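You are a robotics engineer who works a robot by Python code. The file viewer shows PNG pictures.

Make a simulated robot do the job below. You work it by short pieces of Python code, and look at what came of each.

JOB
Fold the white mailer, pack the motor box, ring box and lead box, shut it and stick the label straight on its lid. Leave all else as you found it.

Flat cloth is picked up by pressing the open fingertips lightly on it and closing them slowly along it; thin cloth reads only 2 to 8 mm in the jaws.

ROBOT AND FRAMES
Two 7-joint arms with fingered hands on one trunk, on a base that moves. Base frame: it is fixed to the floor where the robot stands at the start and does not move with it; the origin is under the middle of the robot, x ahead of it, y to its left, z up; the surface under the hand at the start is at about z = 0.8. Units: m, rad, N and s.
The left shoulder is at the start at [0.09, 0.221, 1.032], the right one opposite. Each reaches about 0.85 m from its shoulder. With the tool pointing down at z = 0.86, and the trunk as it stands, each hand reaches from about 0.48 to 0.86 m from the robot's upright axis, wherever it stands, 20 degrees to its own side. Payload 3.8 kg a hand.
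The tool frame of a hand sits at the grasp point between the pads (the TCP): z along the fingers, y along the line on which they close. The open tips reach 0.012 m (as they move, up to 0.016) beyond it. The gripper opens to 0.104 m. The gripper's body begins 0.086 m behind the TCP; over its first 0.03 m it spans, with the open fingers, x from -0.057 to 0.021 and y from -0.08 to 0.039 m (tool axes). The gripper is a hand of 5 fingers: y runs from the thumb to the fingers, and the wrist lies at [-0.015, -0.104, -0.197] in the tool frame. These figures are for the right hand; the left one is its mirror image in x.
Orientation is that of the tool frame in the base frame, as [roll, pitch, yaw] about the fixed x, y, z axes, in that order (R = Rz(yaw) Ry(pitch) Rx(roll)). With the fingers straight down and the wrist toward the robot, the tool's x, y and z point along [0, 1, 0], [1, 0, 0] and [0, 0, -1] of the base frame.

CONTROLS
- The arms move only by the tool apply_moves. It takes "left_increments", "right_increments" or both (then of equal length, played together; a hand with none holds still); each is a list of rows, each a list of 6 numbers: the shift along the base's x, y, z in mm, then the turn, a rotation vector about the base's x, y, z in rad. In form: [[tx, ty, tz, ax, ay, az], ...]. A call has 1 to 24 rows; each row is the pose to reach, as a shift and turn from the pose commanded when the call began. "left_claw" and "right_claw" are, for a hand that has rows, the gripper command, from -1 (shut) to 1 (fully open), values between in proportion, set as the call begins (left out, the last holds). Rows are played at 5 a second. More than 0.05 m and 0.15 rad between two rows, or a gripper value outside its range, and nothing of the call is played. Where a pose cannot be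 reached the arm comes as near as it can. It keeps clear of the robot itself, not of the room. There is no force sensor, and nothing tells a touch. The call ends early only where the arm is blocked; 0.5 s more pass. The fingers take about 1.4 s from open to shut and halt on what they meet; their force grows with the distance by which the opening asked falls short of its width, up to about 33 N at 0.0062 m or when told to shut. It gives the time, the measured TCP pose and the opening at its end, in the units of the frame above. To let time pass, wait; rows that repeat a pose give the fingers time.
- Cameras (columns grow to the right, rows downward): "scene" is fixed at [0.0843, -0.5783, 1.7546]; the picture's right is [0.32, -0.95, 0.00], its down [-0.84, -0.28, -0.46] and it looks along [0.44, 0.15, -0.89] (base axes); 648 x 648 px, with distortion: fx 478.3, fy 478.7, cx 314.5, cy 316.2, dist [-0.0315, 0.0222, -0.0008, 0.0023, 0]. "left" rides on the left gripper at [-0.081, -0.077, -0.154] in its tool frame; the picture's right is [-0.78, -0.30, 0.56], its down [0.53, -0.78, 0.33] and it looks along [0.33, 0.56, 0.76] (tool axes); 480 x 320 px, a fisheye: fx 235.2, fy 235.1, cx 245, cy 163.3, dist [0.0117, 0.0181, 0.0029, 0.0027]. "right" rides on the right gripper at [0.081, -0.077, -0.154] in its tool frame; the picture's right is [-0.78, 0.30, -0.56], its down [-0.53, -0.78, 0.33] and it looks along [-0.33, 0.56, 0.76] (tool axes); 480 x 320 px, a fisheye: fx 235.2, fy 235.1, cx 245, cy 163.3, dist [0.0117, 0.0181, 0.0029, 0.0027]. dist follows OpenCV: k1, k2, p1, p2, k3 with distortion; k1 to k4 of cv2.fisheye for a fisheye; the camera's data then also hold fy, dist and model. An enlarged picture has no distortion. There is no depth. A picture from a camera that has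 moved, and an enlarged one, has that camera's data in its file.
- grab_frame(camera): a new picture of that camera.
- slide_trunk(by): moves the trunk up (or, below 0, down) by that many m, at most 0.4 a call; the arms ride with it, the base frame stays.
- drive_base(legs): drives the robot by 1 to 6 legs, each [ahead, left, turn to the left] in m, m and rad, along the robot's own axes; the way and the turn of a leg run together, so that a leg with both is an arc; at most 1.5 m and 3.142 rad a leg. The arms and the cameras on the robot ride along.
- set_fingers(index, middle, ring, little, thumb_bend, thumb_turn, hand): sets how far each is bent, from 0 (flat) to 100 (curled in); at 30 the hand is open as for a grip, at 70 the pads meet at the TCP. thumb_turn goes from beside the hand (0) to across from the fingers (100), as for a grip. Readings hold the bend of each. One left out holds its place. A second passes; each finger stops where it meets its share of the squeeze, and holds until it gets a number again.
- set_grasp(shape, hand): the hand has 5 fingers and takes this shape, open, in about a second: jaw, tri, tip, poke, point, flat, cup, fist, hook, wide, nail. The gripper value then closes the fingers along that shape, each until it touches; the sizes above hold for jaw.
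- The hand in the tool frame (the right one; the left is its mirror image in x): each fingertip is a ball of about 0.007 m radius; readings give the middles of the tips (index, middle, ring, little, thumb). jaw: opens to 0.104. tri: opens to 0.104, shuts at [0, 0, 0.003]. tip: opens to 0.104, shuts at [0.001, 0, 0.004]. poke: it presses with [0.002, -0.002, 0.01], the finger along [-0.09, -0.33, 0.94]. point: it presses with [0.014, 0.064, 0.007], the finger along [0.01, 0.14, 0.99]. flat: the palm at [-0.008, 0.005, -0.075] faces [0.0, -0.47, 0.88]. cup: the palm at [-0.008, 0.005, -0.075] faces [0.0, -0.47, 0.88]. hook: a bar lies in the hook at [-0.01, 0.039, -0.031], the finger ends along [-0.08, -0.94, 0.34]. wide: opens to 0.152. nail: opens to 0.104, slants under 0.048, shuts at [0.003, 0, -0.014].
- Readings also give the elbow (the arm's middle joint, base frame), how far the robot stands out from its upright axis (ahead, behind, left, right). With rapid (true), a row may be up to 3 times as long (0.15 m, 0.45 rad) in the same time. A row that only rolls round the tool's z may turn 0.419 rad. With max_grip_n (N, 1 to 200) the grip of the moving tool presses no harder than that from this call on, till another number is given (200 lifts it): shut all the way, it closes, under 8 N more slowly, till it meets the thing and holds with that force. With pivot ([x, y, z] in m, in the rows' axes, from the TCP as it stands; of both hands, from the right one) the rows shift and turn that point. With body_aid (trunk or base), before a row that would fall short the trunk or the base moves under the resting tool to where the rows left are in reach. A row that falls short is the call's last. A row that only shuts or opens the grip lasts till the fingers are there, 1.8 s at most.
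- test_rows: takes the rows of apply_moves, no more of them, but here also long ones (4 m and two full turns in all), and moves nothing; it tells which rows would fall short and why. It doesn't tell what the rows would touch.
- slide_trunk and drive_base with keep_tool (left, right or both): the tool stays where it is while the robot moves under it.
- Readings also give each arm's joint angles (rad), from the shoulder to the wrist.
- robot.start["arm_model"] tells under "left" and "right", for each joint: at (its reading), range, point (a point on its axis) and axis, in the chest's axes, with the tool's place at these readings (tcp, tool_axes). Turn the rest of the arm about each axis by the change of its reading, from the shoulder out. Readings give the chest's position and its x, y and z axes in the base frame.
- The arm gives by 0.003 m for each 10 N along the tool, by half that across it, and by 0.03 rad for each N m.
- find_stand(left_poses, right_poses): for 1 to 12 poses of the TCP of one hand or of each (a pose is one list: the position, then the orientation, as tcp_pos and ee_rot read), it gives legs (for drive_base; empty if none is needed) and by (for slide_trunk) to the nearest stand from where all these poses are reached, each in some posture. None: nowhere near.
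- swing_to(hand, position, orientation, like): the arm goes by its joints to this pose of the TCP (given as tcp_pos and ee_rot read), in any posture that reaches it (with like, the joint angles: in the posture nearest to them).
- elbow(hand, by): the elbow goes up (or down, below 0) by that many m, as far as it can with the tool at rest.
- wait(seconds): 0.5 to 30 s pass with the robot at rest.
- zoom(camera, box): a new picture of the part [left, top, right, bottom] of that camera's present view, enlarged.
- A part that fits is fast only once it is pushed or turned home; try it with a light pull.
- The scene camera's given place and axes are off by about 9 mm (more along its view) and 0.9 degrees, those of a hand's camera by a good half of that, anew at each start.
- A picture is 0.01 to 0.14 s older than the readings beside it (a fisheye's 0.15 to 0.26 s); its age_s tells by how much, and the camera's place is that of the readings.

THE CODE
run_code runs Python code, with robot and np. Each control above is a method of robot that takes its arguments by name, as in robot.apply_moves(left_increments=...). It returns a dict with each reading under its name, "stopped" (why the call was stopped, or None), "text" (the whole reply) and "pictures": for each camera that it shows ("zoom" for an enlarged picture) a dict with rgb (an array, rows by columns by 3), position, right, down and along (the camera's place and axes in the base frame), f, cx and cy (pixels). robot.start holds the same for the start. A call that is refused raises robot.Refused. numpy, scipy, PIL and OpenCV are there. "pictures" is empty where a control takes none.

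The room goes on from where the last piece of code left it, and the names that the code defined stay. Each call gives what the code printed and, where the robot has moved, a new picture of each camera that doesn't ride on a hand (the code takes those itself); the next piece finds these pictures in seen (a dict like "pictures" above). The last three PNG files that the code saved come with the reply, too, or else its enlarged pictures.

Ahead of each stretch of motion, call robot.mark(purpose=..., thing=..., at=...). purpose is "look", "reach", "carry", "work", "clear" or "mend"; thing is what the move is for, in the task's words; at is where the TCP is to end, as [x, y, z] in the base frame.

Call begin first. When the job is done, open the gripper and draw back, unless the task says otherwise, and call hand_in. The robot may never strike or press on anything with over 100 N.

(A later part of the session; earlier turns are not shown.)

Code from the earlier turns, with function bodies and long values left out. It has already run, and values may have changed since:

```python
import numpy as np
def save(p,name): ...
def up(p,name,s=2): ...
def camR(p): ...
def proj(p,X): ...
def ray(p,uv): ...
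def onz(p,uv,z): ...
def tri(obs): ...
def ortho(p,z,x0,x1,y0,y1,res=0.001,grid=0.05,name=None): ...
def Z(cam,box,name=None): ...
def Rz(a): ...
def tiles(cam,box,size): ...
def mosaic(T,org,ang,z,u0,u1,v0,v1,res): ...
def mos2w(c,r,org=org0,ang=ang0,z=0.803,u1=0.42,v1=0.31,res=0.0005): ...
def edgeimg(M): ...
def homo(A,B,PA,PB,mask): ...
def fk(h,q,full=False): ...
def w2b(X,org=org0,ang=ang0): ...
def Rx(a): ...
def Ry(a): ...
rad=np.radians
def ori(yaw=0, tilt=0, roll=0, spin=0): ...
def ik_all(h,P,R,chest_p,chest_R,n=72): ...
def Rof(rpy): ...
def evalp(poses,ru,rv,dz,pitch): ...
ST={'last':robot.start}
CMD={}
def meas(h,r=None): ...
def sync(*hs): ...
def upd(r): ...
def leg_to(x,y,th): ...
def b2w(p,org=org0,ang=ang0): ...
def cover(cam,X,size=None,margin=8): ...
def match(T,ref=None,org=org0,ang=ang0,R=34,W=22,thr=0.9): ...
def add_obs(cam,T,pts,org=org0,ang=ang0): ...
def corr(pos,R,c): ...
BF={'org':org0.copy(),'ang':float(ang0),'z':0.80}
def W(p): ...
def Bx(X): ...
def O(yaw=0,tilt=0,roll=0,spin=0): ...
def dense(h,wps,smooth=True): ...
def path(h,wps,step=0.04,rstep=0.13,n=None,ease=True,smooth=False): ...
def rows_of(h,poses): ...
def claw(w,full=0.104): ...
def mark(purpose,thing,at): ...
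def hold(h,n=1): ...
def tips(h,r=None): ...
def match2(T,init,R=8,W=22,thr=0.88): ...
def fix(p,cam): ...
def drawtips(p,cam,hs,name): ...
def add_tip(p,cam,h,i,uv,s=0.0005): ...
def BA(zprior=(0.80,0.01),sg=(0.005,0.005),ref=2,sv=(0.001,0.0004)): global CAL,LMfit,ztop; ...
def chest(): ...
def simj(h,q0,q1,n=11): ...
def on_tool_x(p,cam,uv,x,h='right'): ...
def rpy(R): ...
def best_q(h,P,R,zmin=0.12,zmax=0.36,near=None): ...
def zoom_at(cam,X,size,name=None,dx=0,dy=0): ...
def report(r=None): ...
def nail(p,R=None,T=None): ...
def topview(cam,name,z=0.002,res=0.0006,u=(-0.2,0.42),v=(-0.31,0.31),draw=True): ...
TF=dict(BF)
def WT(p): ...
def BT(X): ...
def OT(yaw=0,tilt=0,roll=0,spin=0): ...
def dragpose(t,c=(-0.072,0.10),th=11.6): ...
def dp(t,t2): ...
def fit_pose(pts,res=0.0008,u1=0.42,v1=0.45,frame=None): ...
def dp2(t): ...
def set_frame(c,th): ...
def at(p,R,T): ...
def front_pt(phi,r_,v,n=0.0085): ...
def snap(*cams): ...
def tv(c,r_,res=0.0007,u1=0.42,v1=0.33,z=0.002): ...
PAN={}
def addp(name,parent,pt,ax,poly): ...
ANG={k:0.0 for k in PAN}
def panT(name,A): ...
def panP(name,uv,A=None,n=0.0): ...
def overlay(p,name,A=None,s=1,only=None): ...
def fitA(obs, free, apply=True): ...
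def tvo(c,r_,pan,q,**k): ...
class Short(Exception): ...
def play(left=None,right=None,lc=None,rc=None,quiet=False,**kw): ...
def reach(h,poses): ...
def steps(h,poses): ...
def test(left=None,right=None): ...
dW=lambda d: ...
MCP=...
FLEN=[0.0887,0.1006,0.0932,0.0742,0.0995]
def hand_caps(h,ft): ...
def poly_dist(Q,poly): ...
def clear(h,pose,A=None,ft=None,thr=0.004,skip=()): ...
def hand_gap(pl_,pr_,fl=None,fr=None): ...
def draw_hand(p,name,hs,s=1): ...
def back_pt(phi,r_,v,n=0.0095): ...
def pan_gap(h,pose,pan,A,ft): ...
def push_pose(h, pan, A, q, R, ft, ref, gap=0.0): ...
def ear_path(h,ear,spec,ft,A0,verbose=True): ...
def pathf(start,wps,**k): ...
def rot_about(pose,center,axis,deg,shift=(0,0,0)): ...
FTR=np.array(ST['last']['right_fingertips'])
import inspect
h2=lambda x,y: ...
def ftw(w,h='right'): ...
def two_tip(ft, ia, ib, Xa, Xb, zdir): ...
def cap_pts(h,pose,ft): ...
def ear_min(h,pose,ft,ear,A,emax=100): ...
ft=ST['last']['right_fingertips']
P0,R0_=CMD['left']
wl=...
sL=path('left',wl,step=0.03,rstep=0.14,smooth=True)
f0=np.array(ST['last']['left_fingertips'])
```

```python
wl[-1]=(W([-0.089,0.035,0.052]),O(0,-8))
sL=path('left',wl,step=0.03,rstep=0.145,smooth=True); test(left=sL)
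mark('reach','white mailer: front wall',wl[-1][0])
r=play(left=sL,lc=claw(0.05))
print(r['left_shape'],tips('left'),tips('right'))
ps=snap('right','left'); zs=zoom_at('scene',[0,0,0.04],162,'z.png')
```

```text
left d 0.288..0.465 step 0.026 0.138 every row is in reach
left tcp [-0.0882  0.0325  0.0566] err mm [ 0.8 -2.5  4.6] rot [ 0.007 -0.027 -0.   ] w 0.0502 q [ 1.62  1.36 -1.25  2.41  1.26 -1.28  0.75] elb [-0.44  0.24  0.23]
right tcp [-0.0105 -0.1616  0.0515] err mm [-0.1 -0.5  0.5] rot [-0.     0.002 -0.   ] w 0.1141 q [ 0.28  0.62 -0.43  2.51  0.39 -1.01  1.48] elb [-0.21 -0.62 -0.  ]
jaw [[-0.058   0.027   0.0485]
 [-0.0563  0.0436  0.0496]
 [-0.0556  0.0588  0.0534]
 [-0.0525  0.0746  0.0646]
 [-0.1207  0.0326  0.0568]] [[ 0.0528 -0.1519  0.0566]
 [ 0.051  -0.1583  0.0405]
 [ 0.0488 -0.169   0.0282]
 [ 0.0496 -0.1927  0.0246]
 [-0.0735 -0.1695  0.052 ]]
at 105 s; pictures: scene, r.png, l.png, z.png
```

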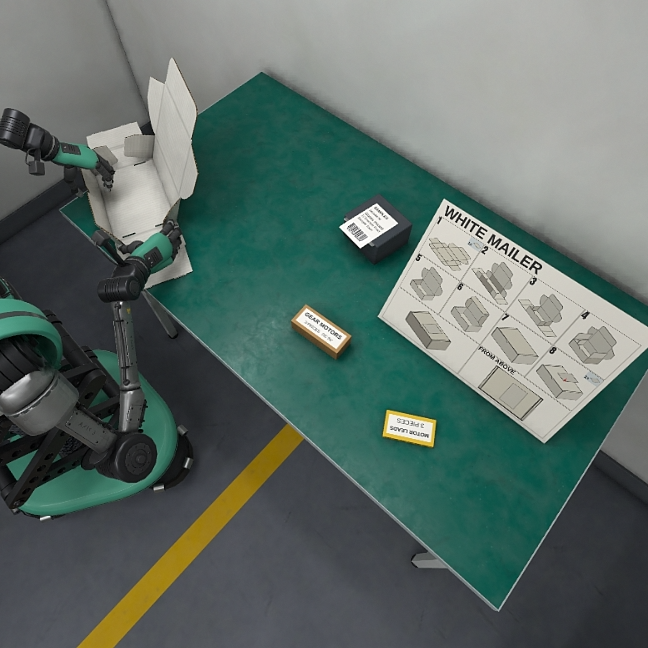

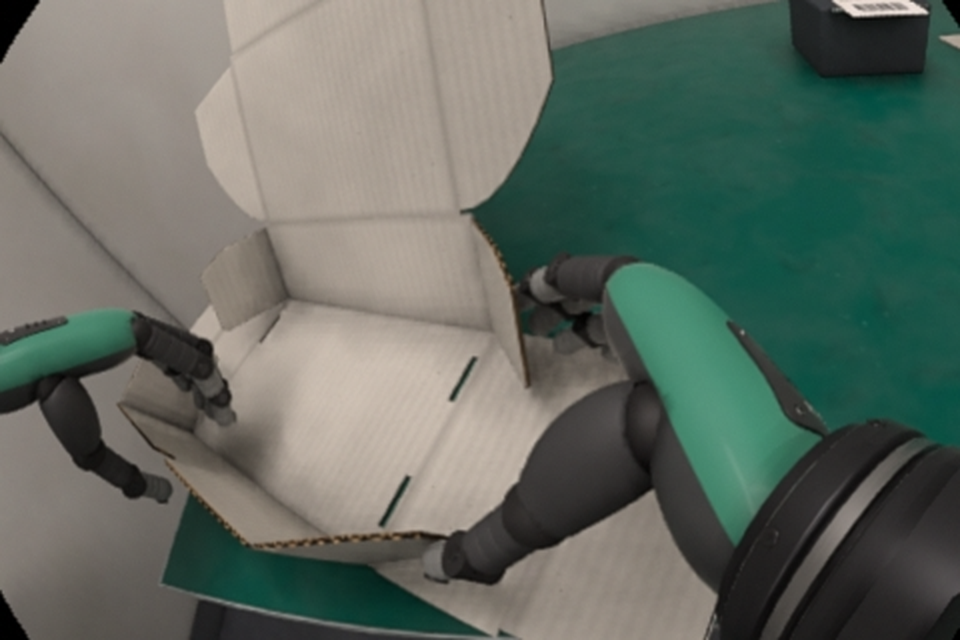

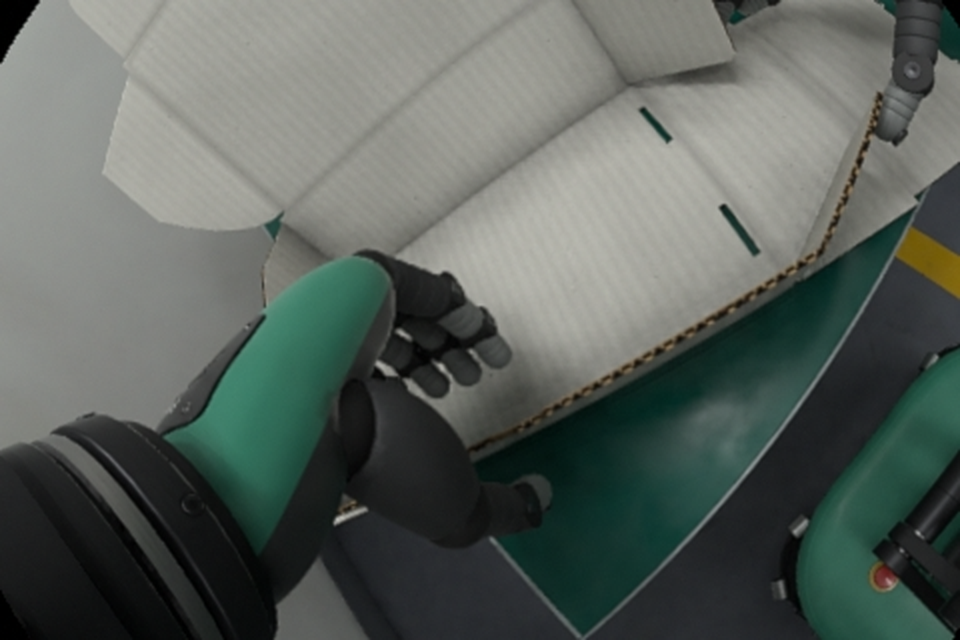

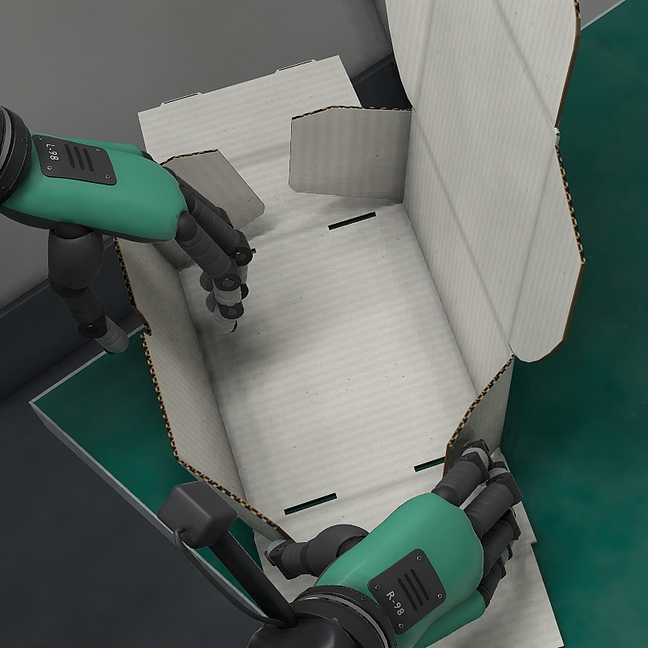

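```python
pl,pr=ps['left'],ps['right']
obs=[(pr,h2(463,379),'base',(0.042,-0.115)),(pr,h2(395,501),'base',(-0.042,-0.115)),(zs,(352,221),'base',(0.042,0.115)),(zs,(310,503),'base',(-0.042,-0.115)),(zs,(178,460),'F',(-0.1578,-0.119)),(zs,(513,355),'B',(0.1578,-0.119)),(zs,(412,109),'B',(0.1578,0.119)),
(pr,h2(248,546),'F',(-0.1578,-0.119)),(pr,h2(528,386),'BR',(0.083,-0.192)),(zs,(139,113),'IL',(-0.074,0.284)),(zs,(338,55),'IL',(0.074,0.284)),(zs,(563,341),'DR',(0.2265,-0.1797)),(zs,(585,261),'DR',(0.2825,-0.1797)),(zs,(556,133),'lid',(0.314,-0.111)),
(pl,h2(656,124),'base',(0.042,-0.115)),(pl,h2(740,229),'base',(-0.042,-0.115)),(pl,h2(820,256),'F',(-0.1578,-0.119)),(pl,h2(879,94),'FR',(-0.1397,-0.194)),(zs,(218,150),'FL',(-0.1397,0.194)),(zs,(292,118),'BL',(0.1397,0.194)),(pl,h2(104,173),'DL',(0.2825,0.1797)),(pr,h2(196,113),'DL',(0.2825,0.1797))]
fitA(obs,['du','dv','th','F','FL','B','BR','FR','lid','DR','BL','DL'])
overlay(zs,'z.png'); overlay(pl,'l.png',s=2)
print(tips('right')); print(tips('left')); ft=ST['last']['right_fingertips']
print(ear_min('right',meas('right'),ft,'FR',ANG),ear_min('right',meas('right'),ft,'BR',ANG)); print(clear('left',meas('left'),thr=0.02)); print(ST['last']['text'])
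```

```text
{'du': -6.0, 'dv': 14.4, 'th': -2.6, 'F': 78.2, 'FL': 82.1, 'B': 67.4, 'BR': 46.0, 'FR': 30.6, 'lid': -1.8, 'DR': -0.6, 'BL': 84.7, 'DL': 12.9} res mm [3.9 3.7 0.6 0.6 1.4 0.4 2.4 3.9 3.  1.8 0.7 1.3 1.1 0.3 2.8 2.9 0.5 1.2 0.1 0.1 3.  3. ]
frame in T [-0.0395  0.1735  0.0007] -21.188275736168485
[[ 0.0662 -0.1635  0.0566]
 [ 0.0648 -0.17    0.0405]
 [ 0.063  -0.1808  0.0282]
 [ 0.0649 -0.2044  0.0246]
 [-0.0592 -0.1868  0.052 ]]
[[-0.0525  0.0102  0.0485]
 [-0.0516  0.0268  0.0496]
 [-0.0516  0.0421  0.0534]
 [-0.0492  0.0579  0.0646]
 [-0.1155  0.013   0.0568]]
FR e=31 t3 rho 0.077 h 0.047 off -0.008 BR e=46 i3 rho 0.056 h 0.046 off -0.008
F:t2+6
clock: 104.5
left_tcp_pos: [0.7052, 0.216, 0.8555]
left_ee_rot: [-3.029, -0.007, 0.776]
left_gripper_width: 0.0502
left_shape: jaw
left_bend: [51.0, 51.0, 51.0, 50.0, 50.0, 100.0]
left_fingertips: [[-0.0056, 0.0309, 0.0046], [0.011, 0.0325, 0.0034], [0.0263, 0.0327, -0.0003], [0.0421, 0.0346, -0.0117], [0.0001, -0.0324, 0.0034]]
left_joint angles: [1.625, 1.363, -1.25, 2.409, 1.257, -1.276, 0.747]
left_elbow: [0.6096, 0.6083, 1.026]
right_tcp_pos: [0.6211, 0.0246, 0.8504]
right_ee_rot: [-3.132, -1.014, 0.884]
right_gripper_width: 0.1141
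right_shape: wide
right_bend: [29.0, 29.0, 32.0, 31.0, 20.0, 97.0]
right_fingertips: [[0.0059, 0.064, -0.0009], [-0.0111, 0.0616, 0.0024], [-0.027, 0.0582, 0.0001], [-0.0426, 0.0563, -0.0181], [-0.0001, -0.0635, -0.0006]]
right_joint angles: [0.279, 0.616, -0.428, 2.508, 0.386, -1.011, 1.475]
right_elbow: [0.1556, -0.1495, 0.7954]
left joints allow a turn about the tool's z of: [3.665, -2.443]
trunk travel left (down, up): [-0.13, 0.327]
robot x, y, heading: [0.2241, 0.2414, -0.466]
stands out: [0.525, 0.39, 0.569, 0.448]
chest position: [0.2684, 0.2173, 1.0482]
chest axes: [[0.8583, -0.434, -0.2739], [0.4512, 0.8924, 0.0], [0.2444, -0.1236, 0.9618]]
at 105 s; pictures: z.png, l.png
```

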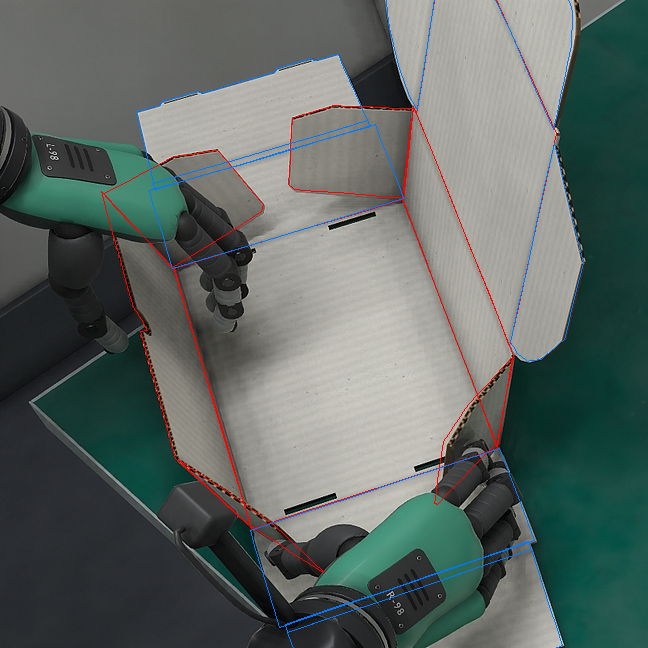

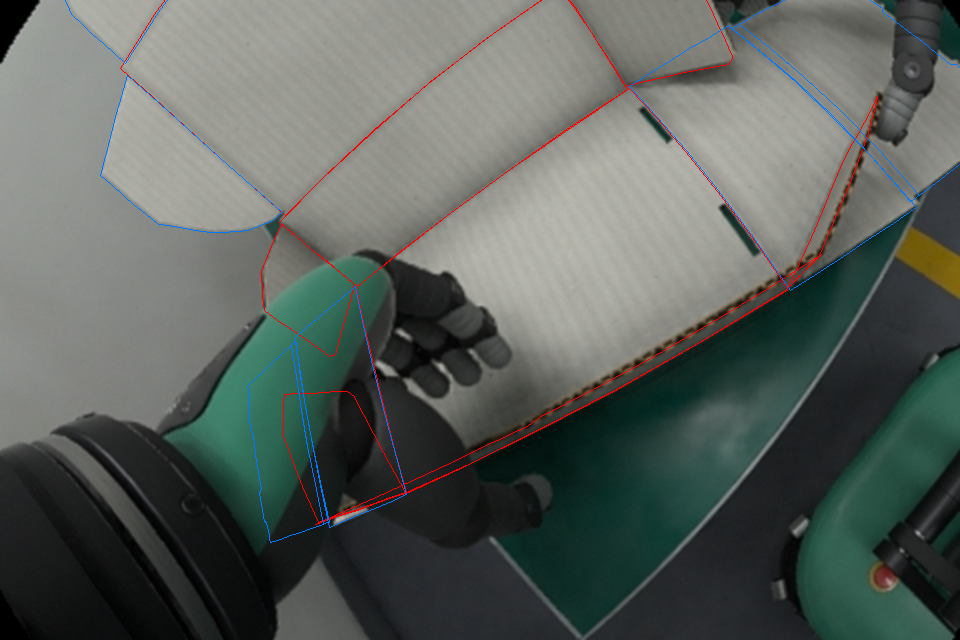

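```python
zd=lambda roll:[0,np.sin(rad(roll)),-np.cos(rad(roll))]
K=[two_tip(FTR,0,4,[0.088,-0.150,0.058],[-0.074,-0.172,0.080],zd(50)),
   two_tip(FTR,0,4,[0.094,-0.137,0.058],[-0.067,-0.148,0.094],zd(35)),
   two_tip(FTR,0,4,[0.066,-0.140,0.063],[-0.097,-0.130,0.088],zd(25)),
   two_tip(FTR,0,4,[0.074,-0.140,0.064],[-0.091,-0.130,0.067],zd(25))]
for k,Bs in zip(K,((62,68),(64,72),(80,88),(84,90))):
    for Ba in Bs:
        A=dict(ANG,F=88,B=Ba,FR=0)
        print(Ba,ear_min('right',k,FTR,'FR',A),'|',ear_min('right',k,FTR,'BR',A),'|',clear('right',k,A,FTR,0.008,skip=('FR','BR')),'|',hand_gap(meas('left'),k,fr=FTR))
def to_frame(Tu,Tv,thd):
    # rigid motion that takes the present box frame to the given place in T
    o1=WT([Tu,Tv,0]); a1=TF['ang']+rad(thd); o0=W([0,0,0]); da=a1-BF['ang']; d=o1-o0; d[2]=0
    def M(s,pose,c=np.zeros(3)):
        G=Rz(da*s); return (G@(pose[0]-o0)+o0+d*s,G@pose[1])
    return M,(o0+d,a1)
M,NF=to_frame(0.0,0.115,10)
sR=path('right',K,n=14,smooth=True)
ss=np.clip(np.arange(1,15)/11,0,1); ss=ss-0.5*np.sin(2*np.pi*ss)/(2*np.pi)
Lp=(W([-0.083,0.016,0.050]),O(0,-8))
test(left=[M(s,Lp) for s in ss],right=[M(s,q) for s,q in zip(ss,sR)])
```

```text
62 FR e=15 t3 rho 0.054 h 0.079 off -0.004 | BR e=45 i3 rho 0.036 h 0.054 off -0.007 |  | cam-cam 135
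68 FR e=15 t3 rho 0.054 h 0.079 off -0.004 | BR e=38 i2 rho 0.059 h 0.070 off -0.009 |  | cam-cam 135
64 FR none | BR e=57 i3 rho 0.021 h 0.057 off -0.008 |  | cam-cam 102
72 FR none | BR e=42 i2 rho 0.034 h 0.076 off -0.009 |  | cam-cam 102
80 FR none | BR e=64 i3 rho 0.032 h 0.059 off -0.008 |  | cam-cam 42
88 FR none | BR e=56 i3 rho 0.025 h 0.061 off -0.008 |  | cam-cam 42
84 FR e=19 t3 rho 0.015 h 0.076 off -0.008 | BR e=52 i2 rho 0.034 h 0.077 off -0.008 | F:t3+5 | cam-cam 21
90 FR e=19 t3 rho 0.015 h 0.076 off -0.008 | BR e=40 i2 rho 0.030 h 0.079 off -0.007 | F:t3+5 | cam-cam 21
left d 0.288..0.327 step 0.014 0.074 every row is in reach
right d 0.262..0.427 step 0.019 0.095 every row is in reach
at 105 s; pictures: scene
```

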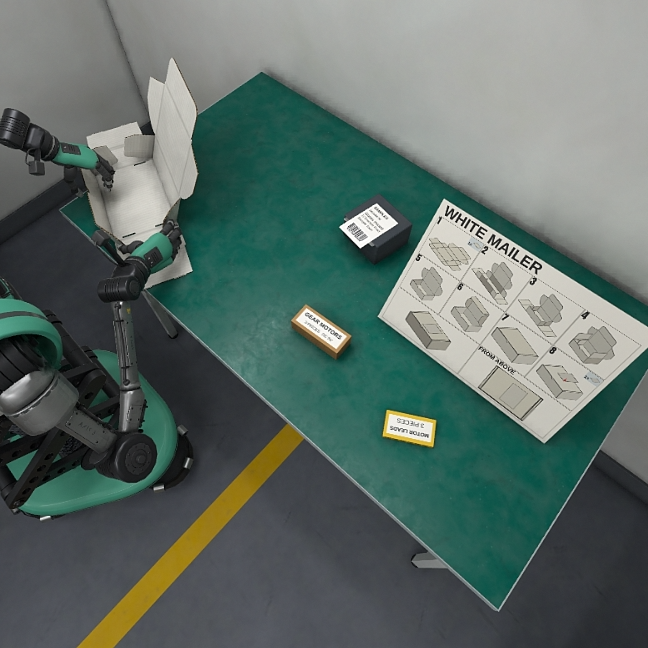

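```python
Lp=(W([-0.084,0.042,0.049]),O(0,-8,-6))
print(clear('left',Lp,dict(ANG,F=86),ftw(0.003,'left'),0.01),hand_gap(Lp,K[3],fl=ftw(0.003,'left'),fr=FTR))
mark('reach','white mailer: front wall',Lp[0])
r=play(left=path('left',[Lp],n=2)+[Lp]*2,lc=-1,max_grip_n=25)
print(r['left_bend'],tips('left'),tips('right'))
ps=snap('right','left'); zs=zoom_at('scene',[0,0,0.04],162,'z.png')
```

```text
F:m3-2 cam-cam 58
left tcp [-0.0843  0.0391  0.0531] err mm [-0.3 -2.9  4.1] rot [ 0.012 -0.032  0.008] w 0.0231 q [ 1.59  1.47 -1.24  2.33  1.42 -1.13  0.55] elb [-0.47  0.2   0.23]
right tcp [ 0.0034 -0.1761  0.0515] err mm [-0.  -0.5  0.5] rot [-0.     0.002 -0.   ] w 0.1141 q [ 0.28  0.62 -0.43  2.51  0.39 -1.01  1.48] elb [-0.18 -0.64 -0.  ]
[62.0, 64.0, 64.0, 61.0, 59.0, 100.0] [[-0.0678  0.0333  0.0478]
 [-0.0699  0.0499  0.0468]
 [-0.0689  0.0648  0.0488]
 [-0.0625  0.0816  0.0594]
 [-0.1057  0.0389  0.0521]] [[ 0.0662 -0.1635  0.0566]
 [ 0.0648 -0.17    0.0405]
 [ 0.063  -0.1808  0.0282]
 [ 0.0649 -0.2044  0.0246]
 [-0.0592 -0.1868  0.052 ]]
at 106 s; pictures: scene, r.png, l.png, z.png
```

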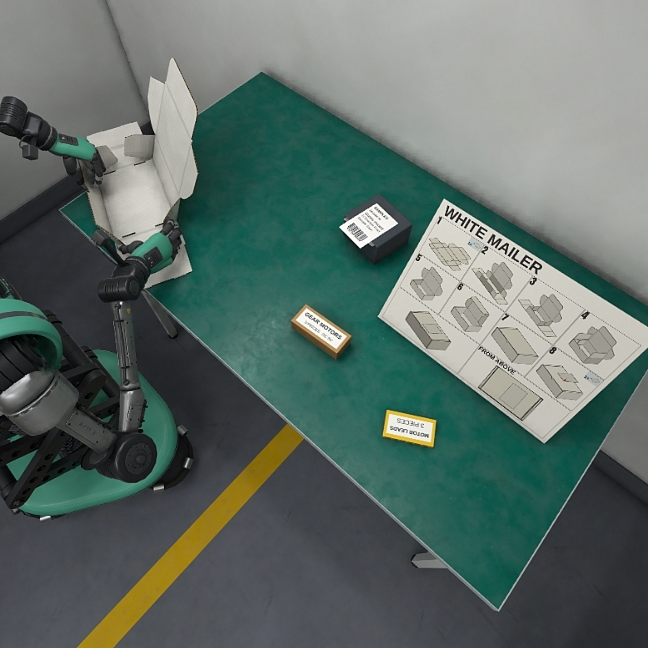

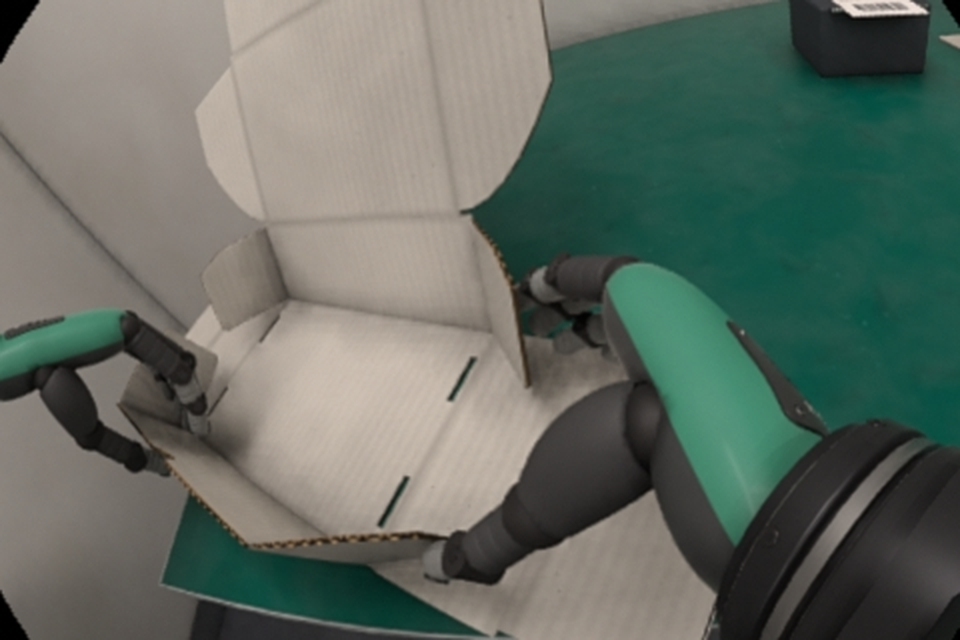

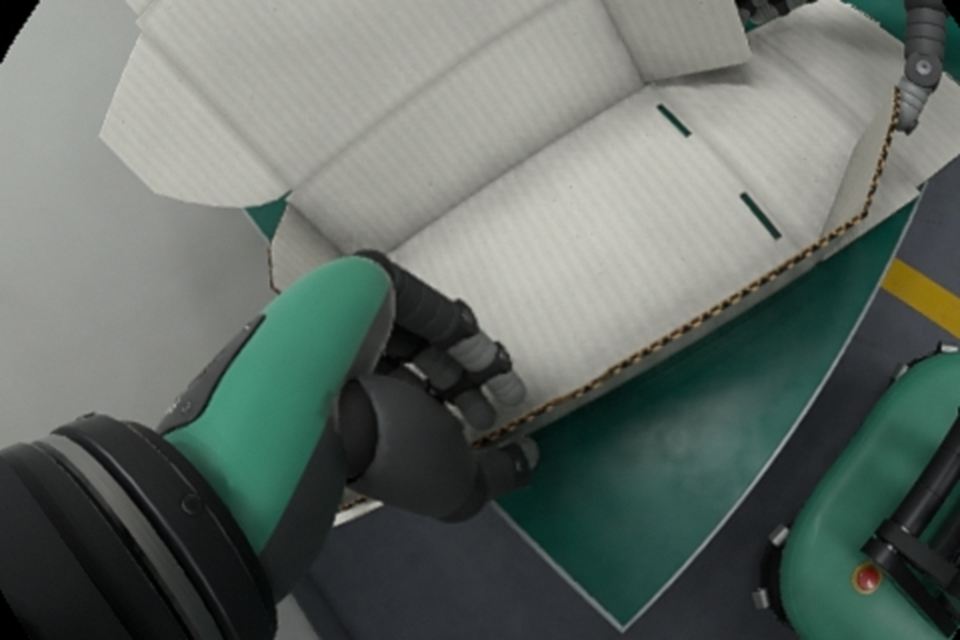

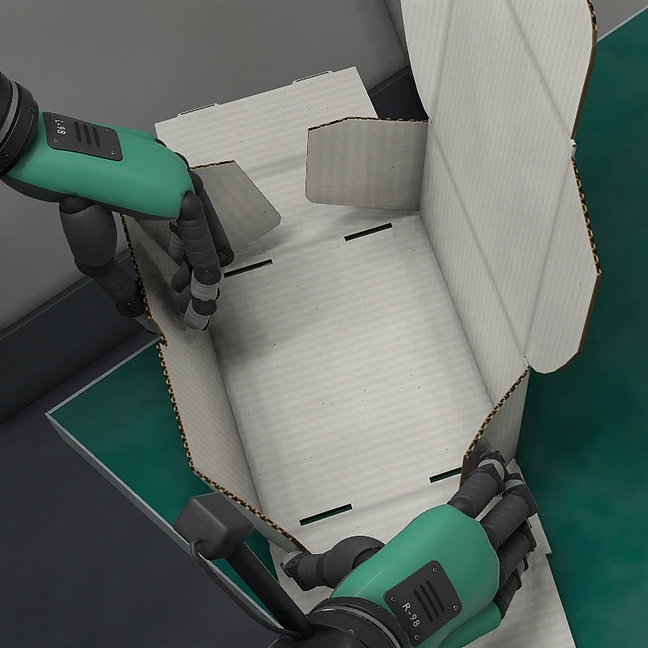

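```python
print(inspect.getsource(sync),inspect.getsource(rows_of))
r=upd(robot.wait(seconds=0.5)); report(r)
print(r['left_bend'],tips('left'),tips('right'))
ps=snap('right','left'); zs=zoom_at('scene',[0,0,0.04],162,'z.png')
```

```text
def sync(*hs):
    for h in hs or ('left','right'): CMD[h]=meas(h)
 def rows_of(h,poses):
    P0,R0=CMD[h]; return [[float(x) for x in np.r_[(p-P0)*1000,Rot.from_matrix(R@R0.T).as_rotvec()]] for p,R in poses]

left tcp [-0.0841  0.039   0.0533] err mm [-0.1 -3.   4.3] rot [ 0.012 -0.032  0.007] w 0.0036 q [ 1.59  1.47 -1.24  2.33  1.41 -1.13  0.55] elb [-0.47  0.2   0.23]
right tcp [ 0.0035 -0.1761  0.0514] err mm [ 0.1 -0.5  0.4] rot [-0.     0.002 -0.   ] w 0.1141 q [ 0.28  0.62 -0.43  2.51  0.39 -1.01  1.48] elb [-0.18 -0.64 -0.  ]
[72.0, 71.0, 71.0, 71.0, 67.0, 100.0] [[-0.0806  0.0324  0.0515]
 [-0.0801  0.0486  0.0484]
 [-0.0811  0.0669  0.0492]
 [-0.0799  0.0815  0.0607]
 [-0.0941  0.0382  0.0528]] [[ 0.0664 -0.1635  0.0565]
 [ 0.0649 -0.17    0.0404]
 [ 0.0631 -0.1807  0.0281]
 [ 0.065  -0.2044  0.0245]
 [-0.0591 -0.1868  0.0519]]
at 107 s; pictures: scene, r.png, l.png, z.png
```

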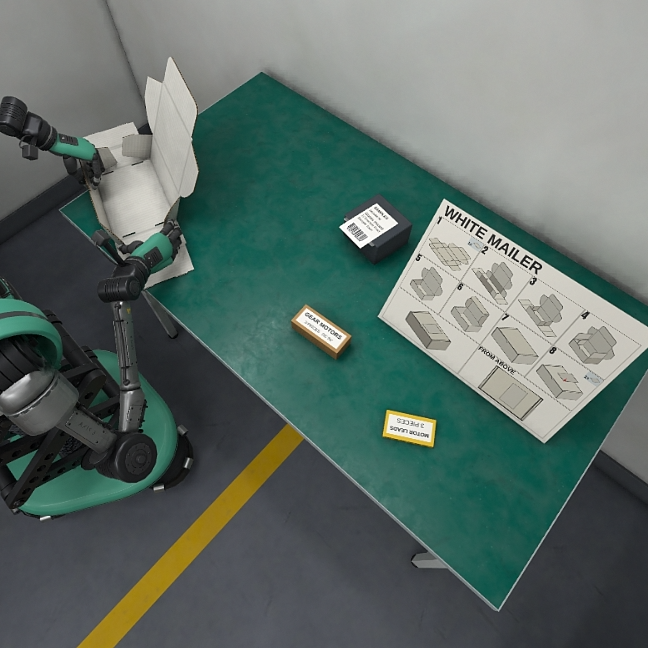

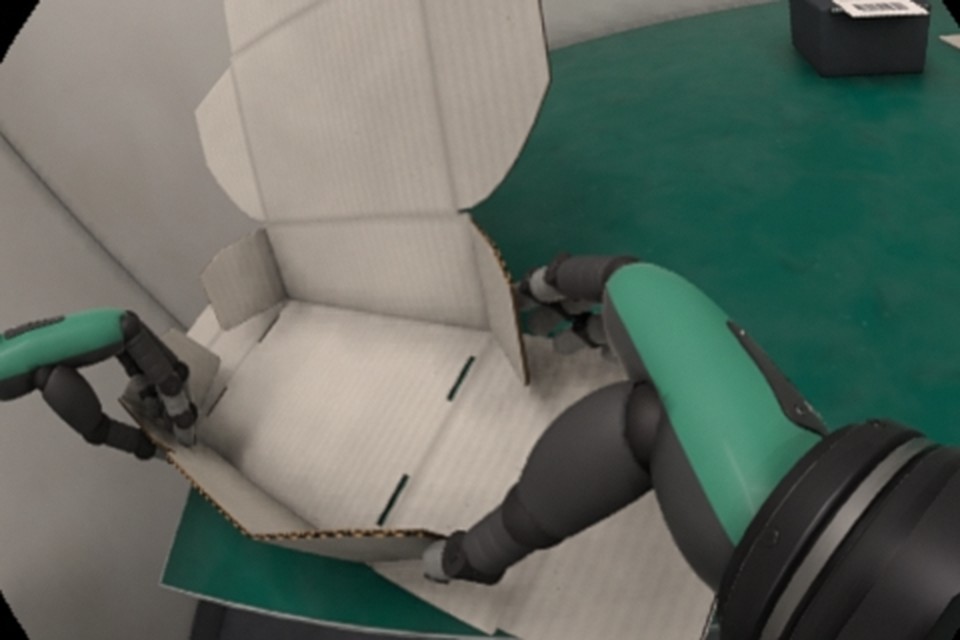

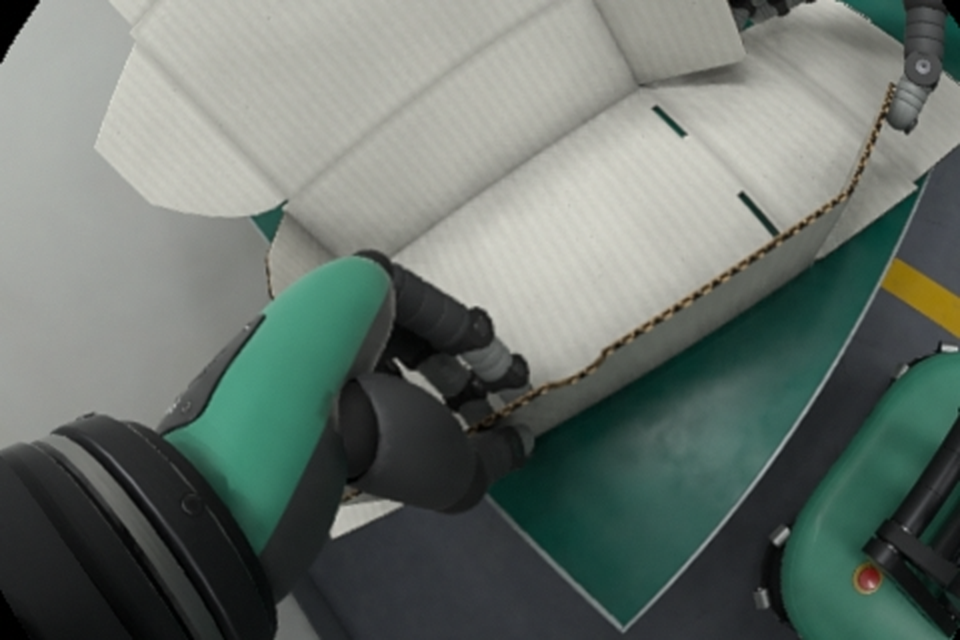

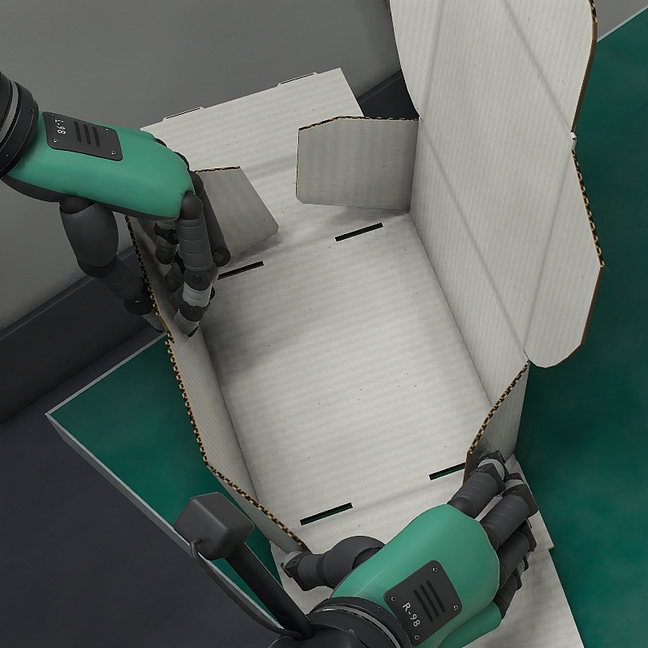

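```python
pl,pr=ps['left'],ps['right']
obs=[(zs,(359,232),'base',(0.042,0.115)),(zs,(326,514),'base',(-0.042,-0.115)),(zs,(207,463),'F',(-0.1578,-0.119)),(zs,(528,362),'B',(0.1578,-0.119)),(zs,(419,119),'B',(0.1578,0.119)),(zs,(340,68),'IL',(0.074,0.284)),
(pl,h2(669,121),'base',(0.042,-0.115)),(pl,h2(758,213),'base',(-0.042,-0.115)),(pl,h2(848,194),'F',(-0.1578,-0.119)),(pr,h2(462,378),'base',(0.042,-0.115)),(pr,h2(393,499),'base',(-0.042,-0.115))]
fitA(obs,['du','dv','th','F','B'])
sync('left'); Lp=(CMD['left'][0]-[0,0,0.001],CMD['left'][1])
K=[two_tip(FTR,0,4,[0.087,-0.152,0.058],[-0.076,-0.172,0.080],zd(50)),
   two_tip(FTR,0,4,[0.096,-0.138,0.058],[-0.065,-0.148,0.096],zd(33))]
M,NF=to_frame(0.0,0.115,10)
N=11
sR=path('right',K,n=N,smooth=True)
ss=np.arange(1,N+1)/N; ss=ss-0.5*np.sin(2*np.pi*ss)/(2*np.pi)
sl_=[M(s,Lp) for s in ss]; sr_=[M(s,q) for s,q in zip(ss,sR)]
test(left=sl_,right=sr_); print(hand_gap(Lp,K[1],fr=FTR))
mark('carry','white mailer: turned square, clear of the table edge',sl_[-1][0])
r=play(left=sl_,right=sr_,rc=1.0)
BF['org']=NF[0][:2].copy(); BF['ang']=NF[1]
print(tips('left'),tips('right'))
ps=snap('right','left'); zs=zoom_at('scene',[0,0,0.04],162,'z.png')
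```

```text
{'du': -2.2, 'dv': 1.9, 'th': 1.5, 'F': 84.9, 'B': 67.9} res mm [0.2 0.4 0.5 0.5 2.2 1.  2.8 3.3 0.5 2.4 4.7]
frame in T [-0.0409  0.1761  0.0007] -19.699855682991327
left d 0.289..0.302 step 0.014 0.070 every row is in reach
right d 0.262..0.464 step 0.019 0.087 every row is in reach
cam-cam 135
left tcp [-0.0294 -0.0494  0.0532] err mm [1.1 0.5 0.9] rot [-0.    -0.006 -0.004] w 0.0 q [ 1.66  0.98 -1.31  2.33  1.03 -1.57  1.46] elb [-0.32  0.2   0.21]
right tcp [ 0.1403 -0.1569  0.0627] err mm [ 2.   0.2 -0.9] rot [-0.003 -0.     0.001] w 0.1519 q [ 1.16  0.46 -0.6   1.65  1.09 -1.5   0.8 ] elb [-0.02 -0.53  0.08]
[[-0.078   0.0321  0.0515]
 [-0.0776  0.0515  0.0486]
 [-0.0788  0.0668  0.0521]
 [-0.0756  0.0815  0.061 ]
 [-0.0898  0.0391  0.0527]] [[ 0.0977 -0.1389  0.0572]
 [ 0.0962 -0.1532  0.0473]
 [ 0.0955 -0.168   0.0406]
 [ 0.0927 -0.1958  0.049 ]
 [-0.0625 -0.1487  0.0954]]
at 110 s; pictures: scene, r.png, l.png, z.png
```

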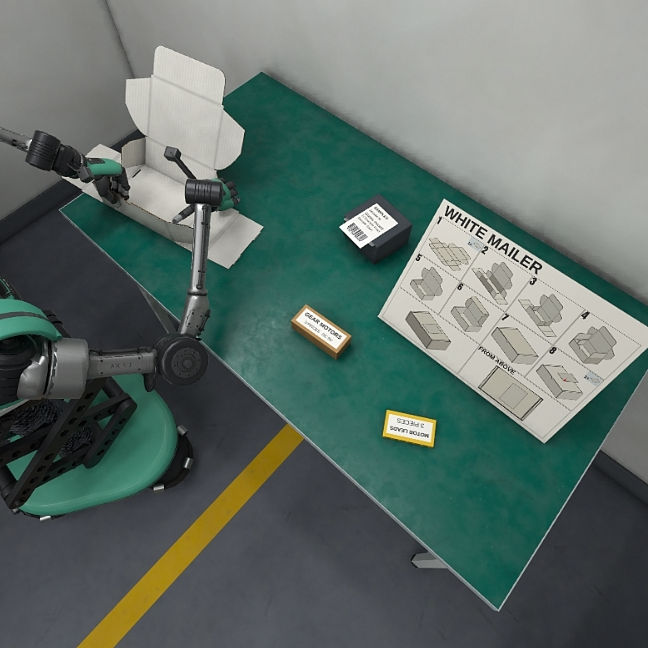

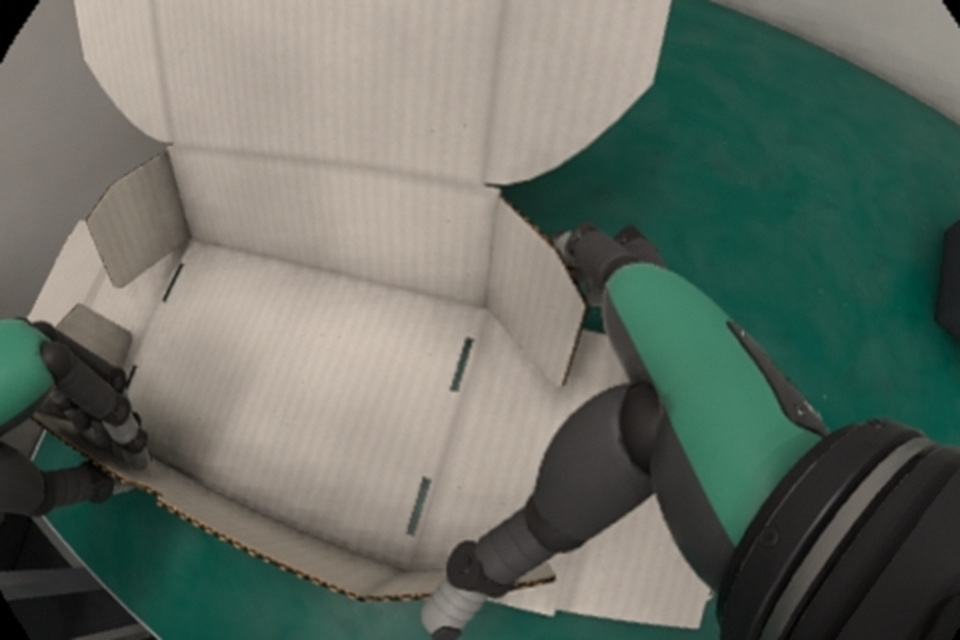

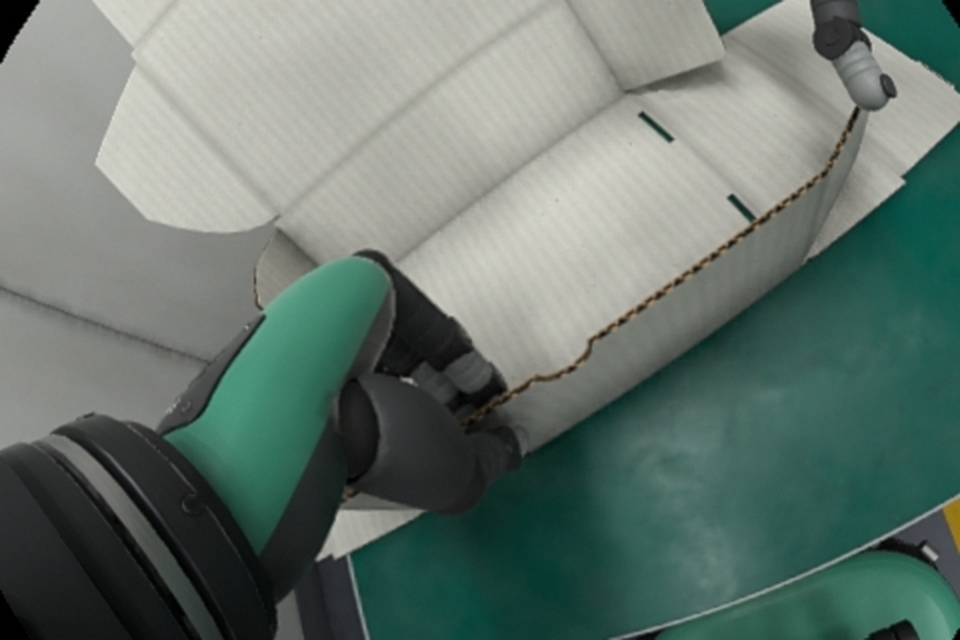

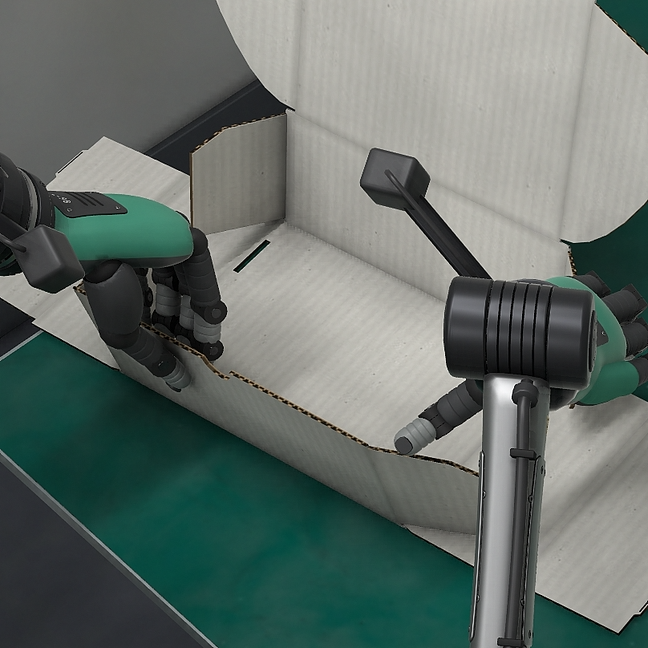

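```python
pl,pr=ps['left'],ps['right']
obs=[(zs,(252,256),'base',(0.042,0.115)),(zs,(287,113),'B',(0.1578,0.119)),(zs,(104,137),'IL',(0.074,0.284)),(zs,(620,632),'IR',(-0.074,-0.284)),(zs,(371,448),'F',(-0.1578,-0.119)),(zs,(76,287),'F',(-0.1578,0.119)),(zs,(191,151),'BL',(0.1397,0.194)),
(pl,h2(656,126),'base',(0.042,-0.115)),(pr,h2(462,364),'base',(0.042,-0.115)),(pr,h2(419,506),'base',(-0.042,-0.115)),(pr,h2(173,282),'base',(0.042,0.115)),(pr,h2(500,189),'B',(0.1578,-0.119)),(pr,h2(564,385),'BR',(0.083,-0.192)),(pr,h2(554,578),'FR',(-0.1397,-0.194)),
(pl,h2(96,162),'DL',(0.2825,0.1797)),(pl,h2(148,219),'DL',(0.2265,0.1797)),(pl,h2(134,60),'lid',(0.314,0.111)),(pr,h2(654,82),'DR',(0.2265,-0.1797)),(pr,h2(85,58),'DL',(0.2265,0.1797))]
fitA(obs,['du','dv','th','F','B','BR','FR','lid','DR','BL','DL'])
overlay(zs,'z.png'); overlay(pr,'r.png',s=2)
print(tips('right')); ft=ST['last']['right_fingertips']
print(ear_min('right',meas('right'),ft,'BR',ANG))
```

```text
{'du': -1.5, 'dv': 4.7, 'th': 3.2, 'F': 91.4, 'B': 62.0, 'BR': 43.7, 'FR': 19.2, 'lid': -4.8, 'DR': -5.1, 'BL': 84.8, 'DL': 16.5} res mm [1.7 2.7 1.8 2.9 3.6 2.3 0.1 1.9 2.3 2.9 2.  2.6 0.1 4.1 2.  2.  1.6 0.  1.5]
frame in T [-0.0023  0.1193  0.0007] 13.214232084335011
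[[ 0.0911 -0.1489  0.0572]
 [ 0.0888 -0.1631  0.0473]
 [ 0.0872 -0.1778  0.0406]
 [ 0.0829 -0.2054  0.049 ]
 [-0.0695 -0.1497  0.0954]]
BR e=48 i2 rho 0.056 h 0.073 off -0.008
at 110 s; pictures: z.png, r.png
```

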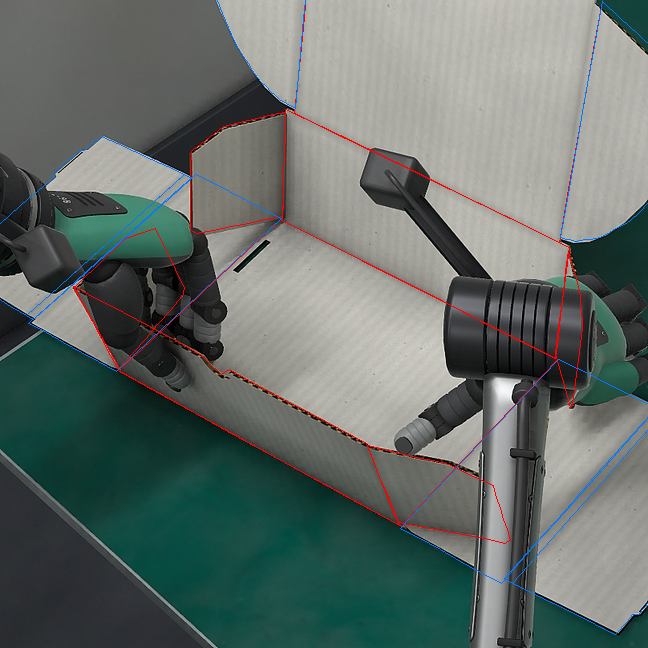

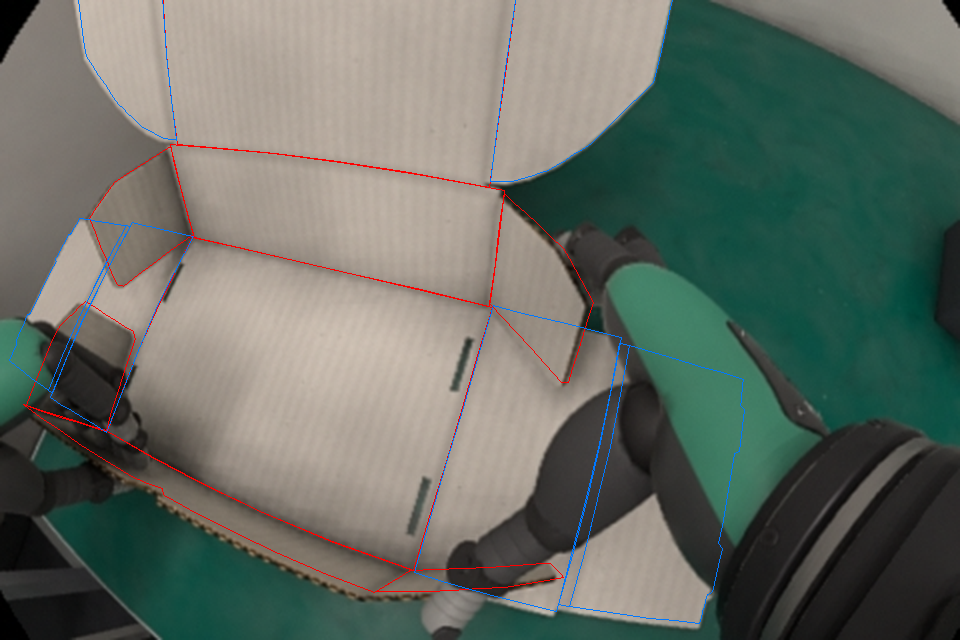

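```python
for roll in (12,20):
  K=[two_tip(FTR,0,4,[0.110,-0.141,0.058],[-0.052,-0.130,0.085],zd(roll)),
   two_tip(FTR,0,4,[0.085,-0.141,0.061],[-0.077,-0.128,0.091],zd(roll)),
   two_tip(FTR,0,4,[0.060,-0.143,0.064],[-0.102,-0.128,0.092],zd(roll)),
   two_tip(FTR,0,4,[0.066,-0.142,0.064],[-0.098,-0.128,0.068],zd(roll))]
  for k,Bs in zip(K,((58,64),(68,76),(80,88),(84,90))):
    for Ba in Bs:
        A=dict(ANG,F=90,B=Ba)
        print(roll,Ba,ear_min('right',k,FTR,'FR',A),'|',ear_min('right',k,FTR,'BR',A),'|',clear('right',k,A,FTR,0.008,skip=('FR','BR')),'|',hand_gap(meas('left'),k,fr=FTR))
  test(right=path('right',K,smooth=True))
```

```text
12 58 FR none | BR e=53 i2 rho 0.034 h 0.080 off -0.007 |  | cam-cam 87
12 64 FR none | BR e=40 i2 rho 0.029 h 0.082 off -0.005 |  | cam-cam 87
12 68 FR none | BR e=64 i2 rho 0.041 h 0.076 off -0.008 | F:t3+6 | cam-cam 70
12 76 FR none | BR e=53 i2 rho 0.031 h 0.078 off -0.008 | F:t3+6 | cam-cam 70
12 80 FR none | BR e=65 i2 rho 0.046 h 0.076 off -0.008 |  | cam-cam 49
12 88 FR none | BR e=57 i3 rho 0.032 h 0.062 off -0.007 |  | cam-cam 49
12 84 FR none | BR e=60 i2 rho 0.038 h 0.078 off -0.008 |  | cam-cam 26
12 90 FR none | BR e=51 i3 rho 0.030 h 0.075 off -0.007 |  | cam-cam 26
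right d 0.400..0.474 step 0.040 0.106 every row is in reach
20 58 FR none | BR e=50 i2 rho 0.038 h 0.080 off -0.006 |  | cam-cam 99
20 64 FR none | BR e=38 i2 rho 0.032 h 0.081 off -0.006 |  | cam-cam 99
20 68 FR none | BR e=61 i2 rho 0.043 h 0.075 off -0.009 | F:t3+6 | cam-cam 84
20 76 FR none | BR e=50 i2 rho 0.034 h 0.077 off -0.008 | F:t3+6 | cam-cam 84
20 80 FR none | BR e=64 i3 rho 0.038 h 0.059 off -0.008 |  | cam-cam 65
20 88 FR none | BR e=57 i3 rho 0.032 h 0.062 off -0.007 |  | cam-cam 65
20 84 FR e=-18 t3 rho 0.018 h 0.080 off -0.007 | BR e=58 i2 rho 0.039 h 0.077 off -0.008 |  | cam-cam 44
20 90 FR e=-18 t3 rho 0.018 h 0.080 off -0.007 | BR e=49 i3 rho 0.031 h 0.074 off -0.008 |  | cam-cam 44
right d 0.397..0.473 step 0.030 0.116 every row is in reach
at 110 s; pictures: scene
```

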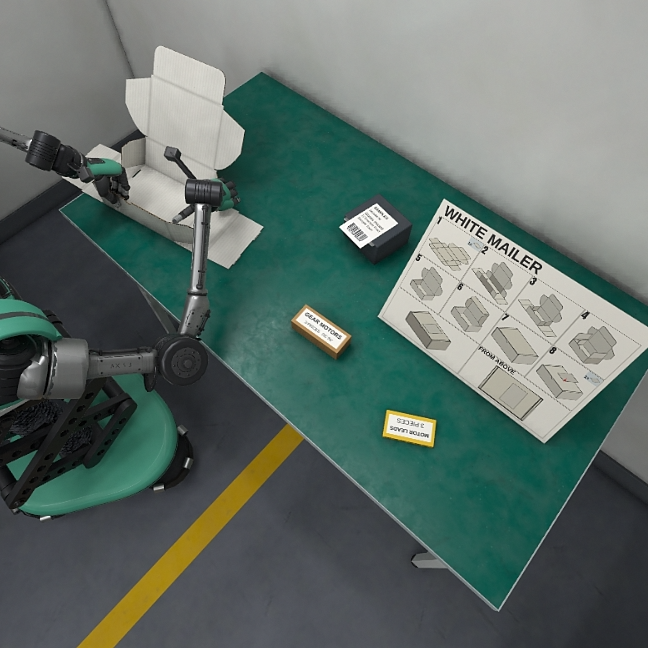

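```python
roll=20
for vi in (-0.133,-0.129):
  K=[two_tip(FTR,0,4,[0.116,vi,0.058],[-0.046,-0.128,0.085],zd(roll)),
   two_tip(FTR,0,4,[0.092,vi,0.062],[-0.070,-0.128,0.092],zd(roll)),
   two_tip(FTR,0,4,[0.068,vi-0.002,0.065],[-0.094,-0.130,0.092],zd(roll)),
   two_tip(FTR,0,4,[0.072,vi-0.002,0.065],[-0.093,-0.132,0.066],zd(roll))]
  for k,Bs in zip(K,((58,64),(68,76),(80,88),(84,90))):
    for Ba in Bs:
        A=dict(ANG,F=90,B=Ba)
        print(vi,Ba,ear_min('right',k,FTR,'FR',A),'|',ear_min('right',k,FTR,'BR',A),'|',clear('right',k,A,FTR,0.008,skip=('FR','BR')),'|',hand_gap(meas('left'),k,fr=FTR))
  test(right=path('right',K,smooth=True))
```

```text
-0.133 58 FR none | BR e=51 i2 rho 0.022 h 0.080 off -0.007 | B:i3+5 DR:i2+8 | cam-cam 102
-0.133 64 FR none | BR e=32 i2 rho 0.021 h 0.082 off -0.005 | B:i3+7 DR:i2+1 | cam-cam 102
-0.133 68 FR none | BR e=66 i3 rho 0.017 h 0.061 off -0.008 |  | cam-cam 88
-0.133 76 FR none | BR e=52 i2 rho 0.021 h 0.078 off -0.008 | B:i3+6 DR:i2+8 | cam-cam 88
-0.133 80 FR none | BR e=72 i3 rho 0.027 h 0.061 off -0.008 |  | cam-cam 69
-0.133 88 FR none | BR e=64 i3 rho 0.020 h 0.063 off -0.008 |  | cam-cam 69
-0.133 84 FR e=3 t3 rho 0.018 h 0.078 off -0.008 | BR e=65 i3 rho 0.020 h 0.063 off -0.008 |  | cam-cam 47
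-0.133 90 FR e=3 t3 rho 0.018 h 0.078 off -0.008 | BR e=54 i3 rho 0.016 h 0.064 off -0.008 |  | cam-cam 47
right d 0.404..0.480 step 0.032 0.117 every row is in reach
-0.129 58 FR none | BR e=60 i2 rho 0.018 h 0.080 off -0.007 | B:i3+1 DR:i3+6 | cam-cam 101
-0.129 64 FR none | BR e=40 i2 rho 0.015 h 0.081 off -0.007 | B:i3+4 DR:i2-1 | cam-cam 101
-0.129 68 FR none | BR e=82 i3 rho 0.013 h 0.061 off -0.008 | B:i3+7 | cam-cam 87
-0.129 76 FR none | BR e=69 i3 rho 0.007 h 0.062 off -0.008 | B:i3+2 DR:i2+6 | cam-cam 87
-0.129 80 FR none | BR e=80 i3 rho 0.024 h 0.061 off -0.007 |  | cam-cam 68
-0.129 88 FR none | BR e=76 i3 rho 0.016 h 0.063 off -0.008 |  | cam-cam 68
-0.129 84 FR e=3 t3 rho 0.018 h 0.078 off -0.008 | BR e=76 i3 rho 0.017 h 0.063 off -0.008 |  | cam-cam 47
-0.129 90 FR e=3 t3 rho 0.018 h 0.078 off -0.008 | BR e=68 i3 rho 0.012 h 0.064 off -0.008 | B:i3+6 | cam-cam 47
right d 0.406..0.481 step 0.032 0.117 every row is in reach
at 110 s; pictures: scene
```

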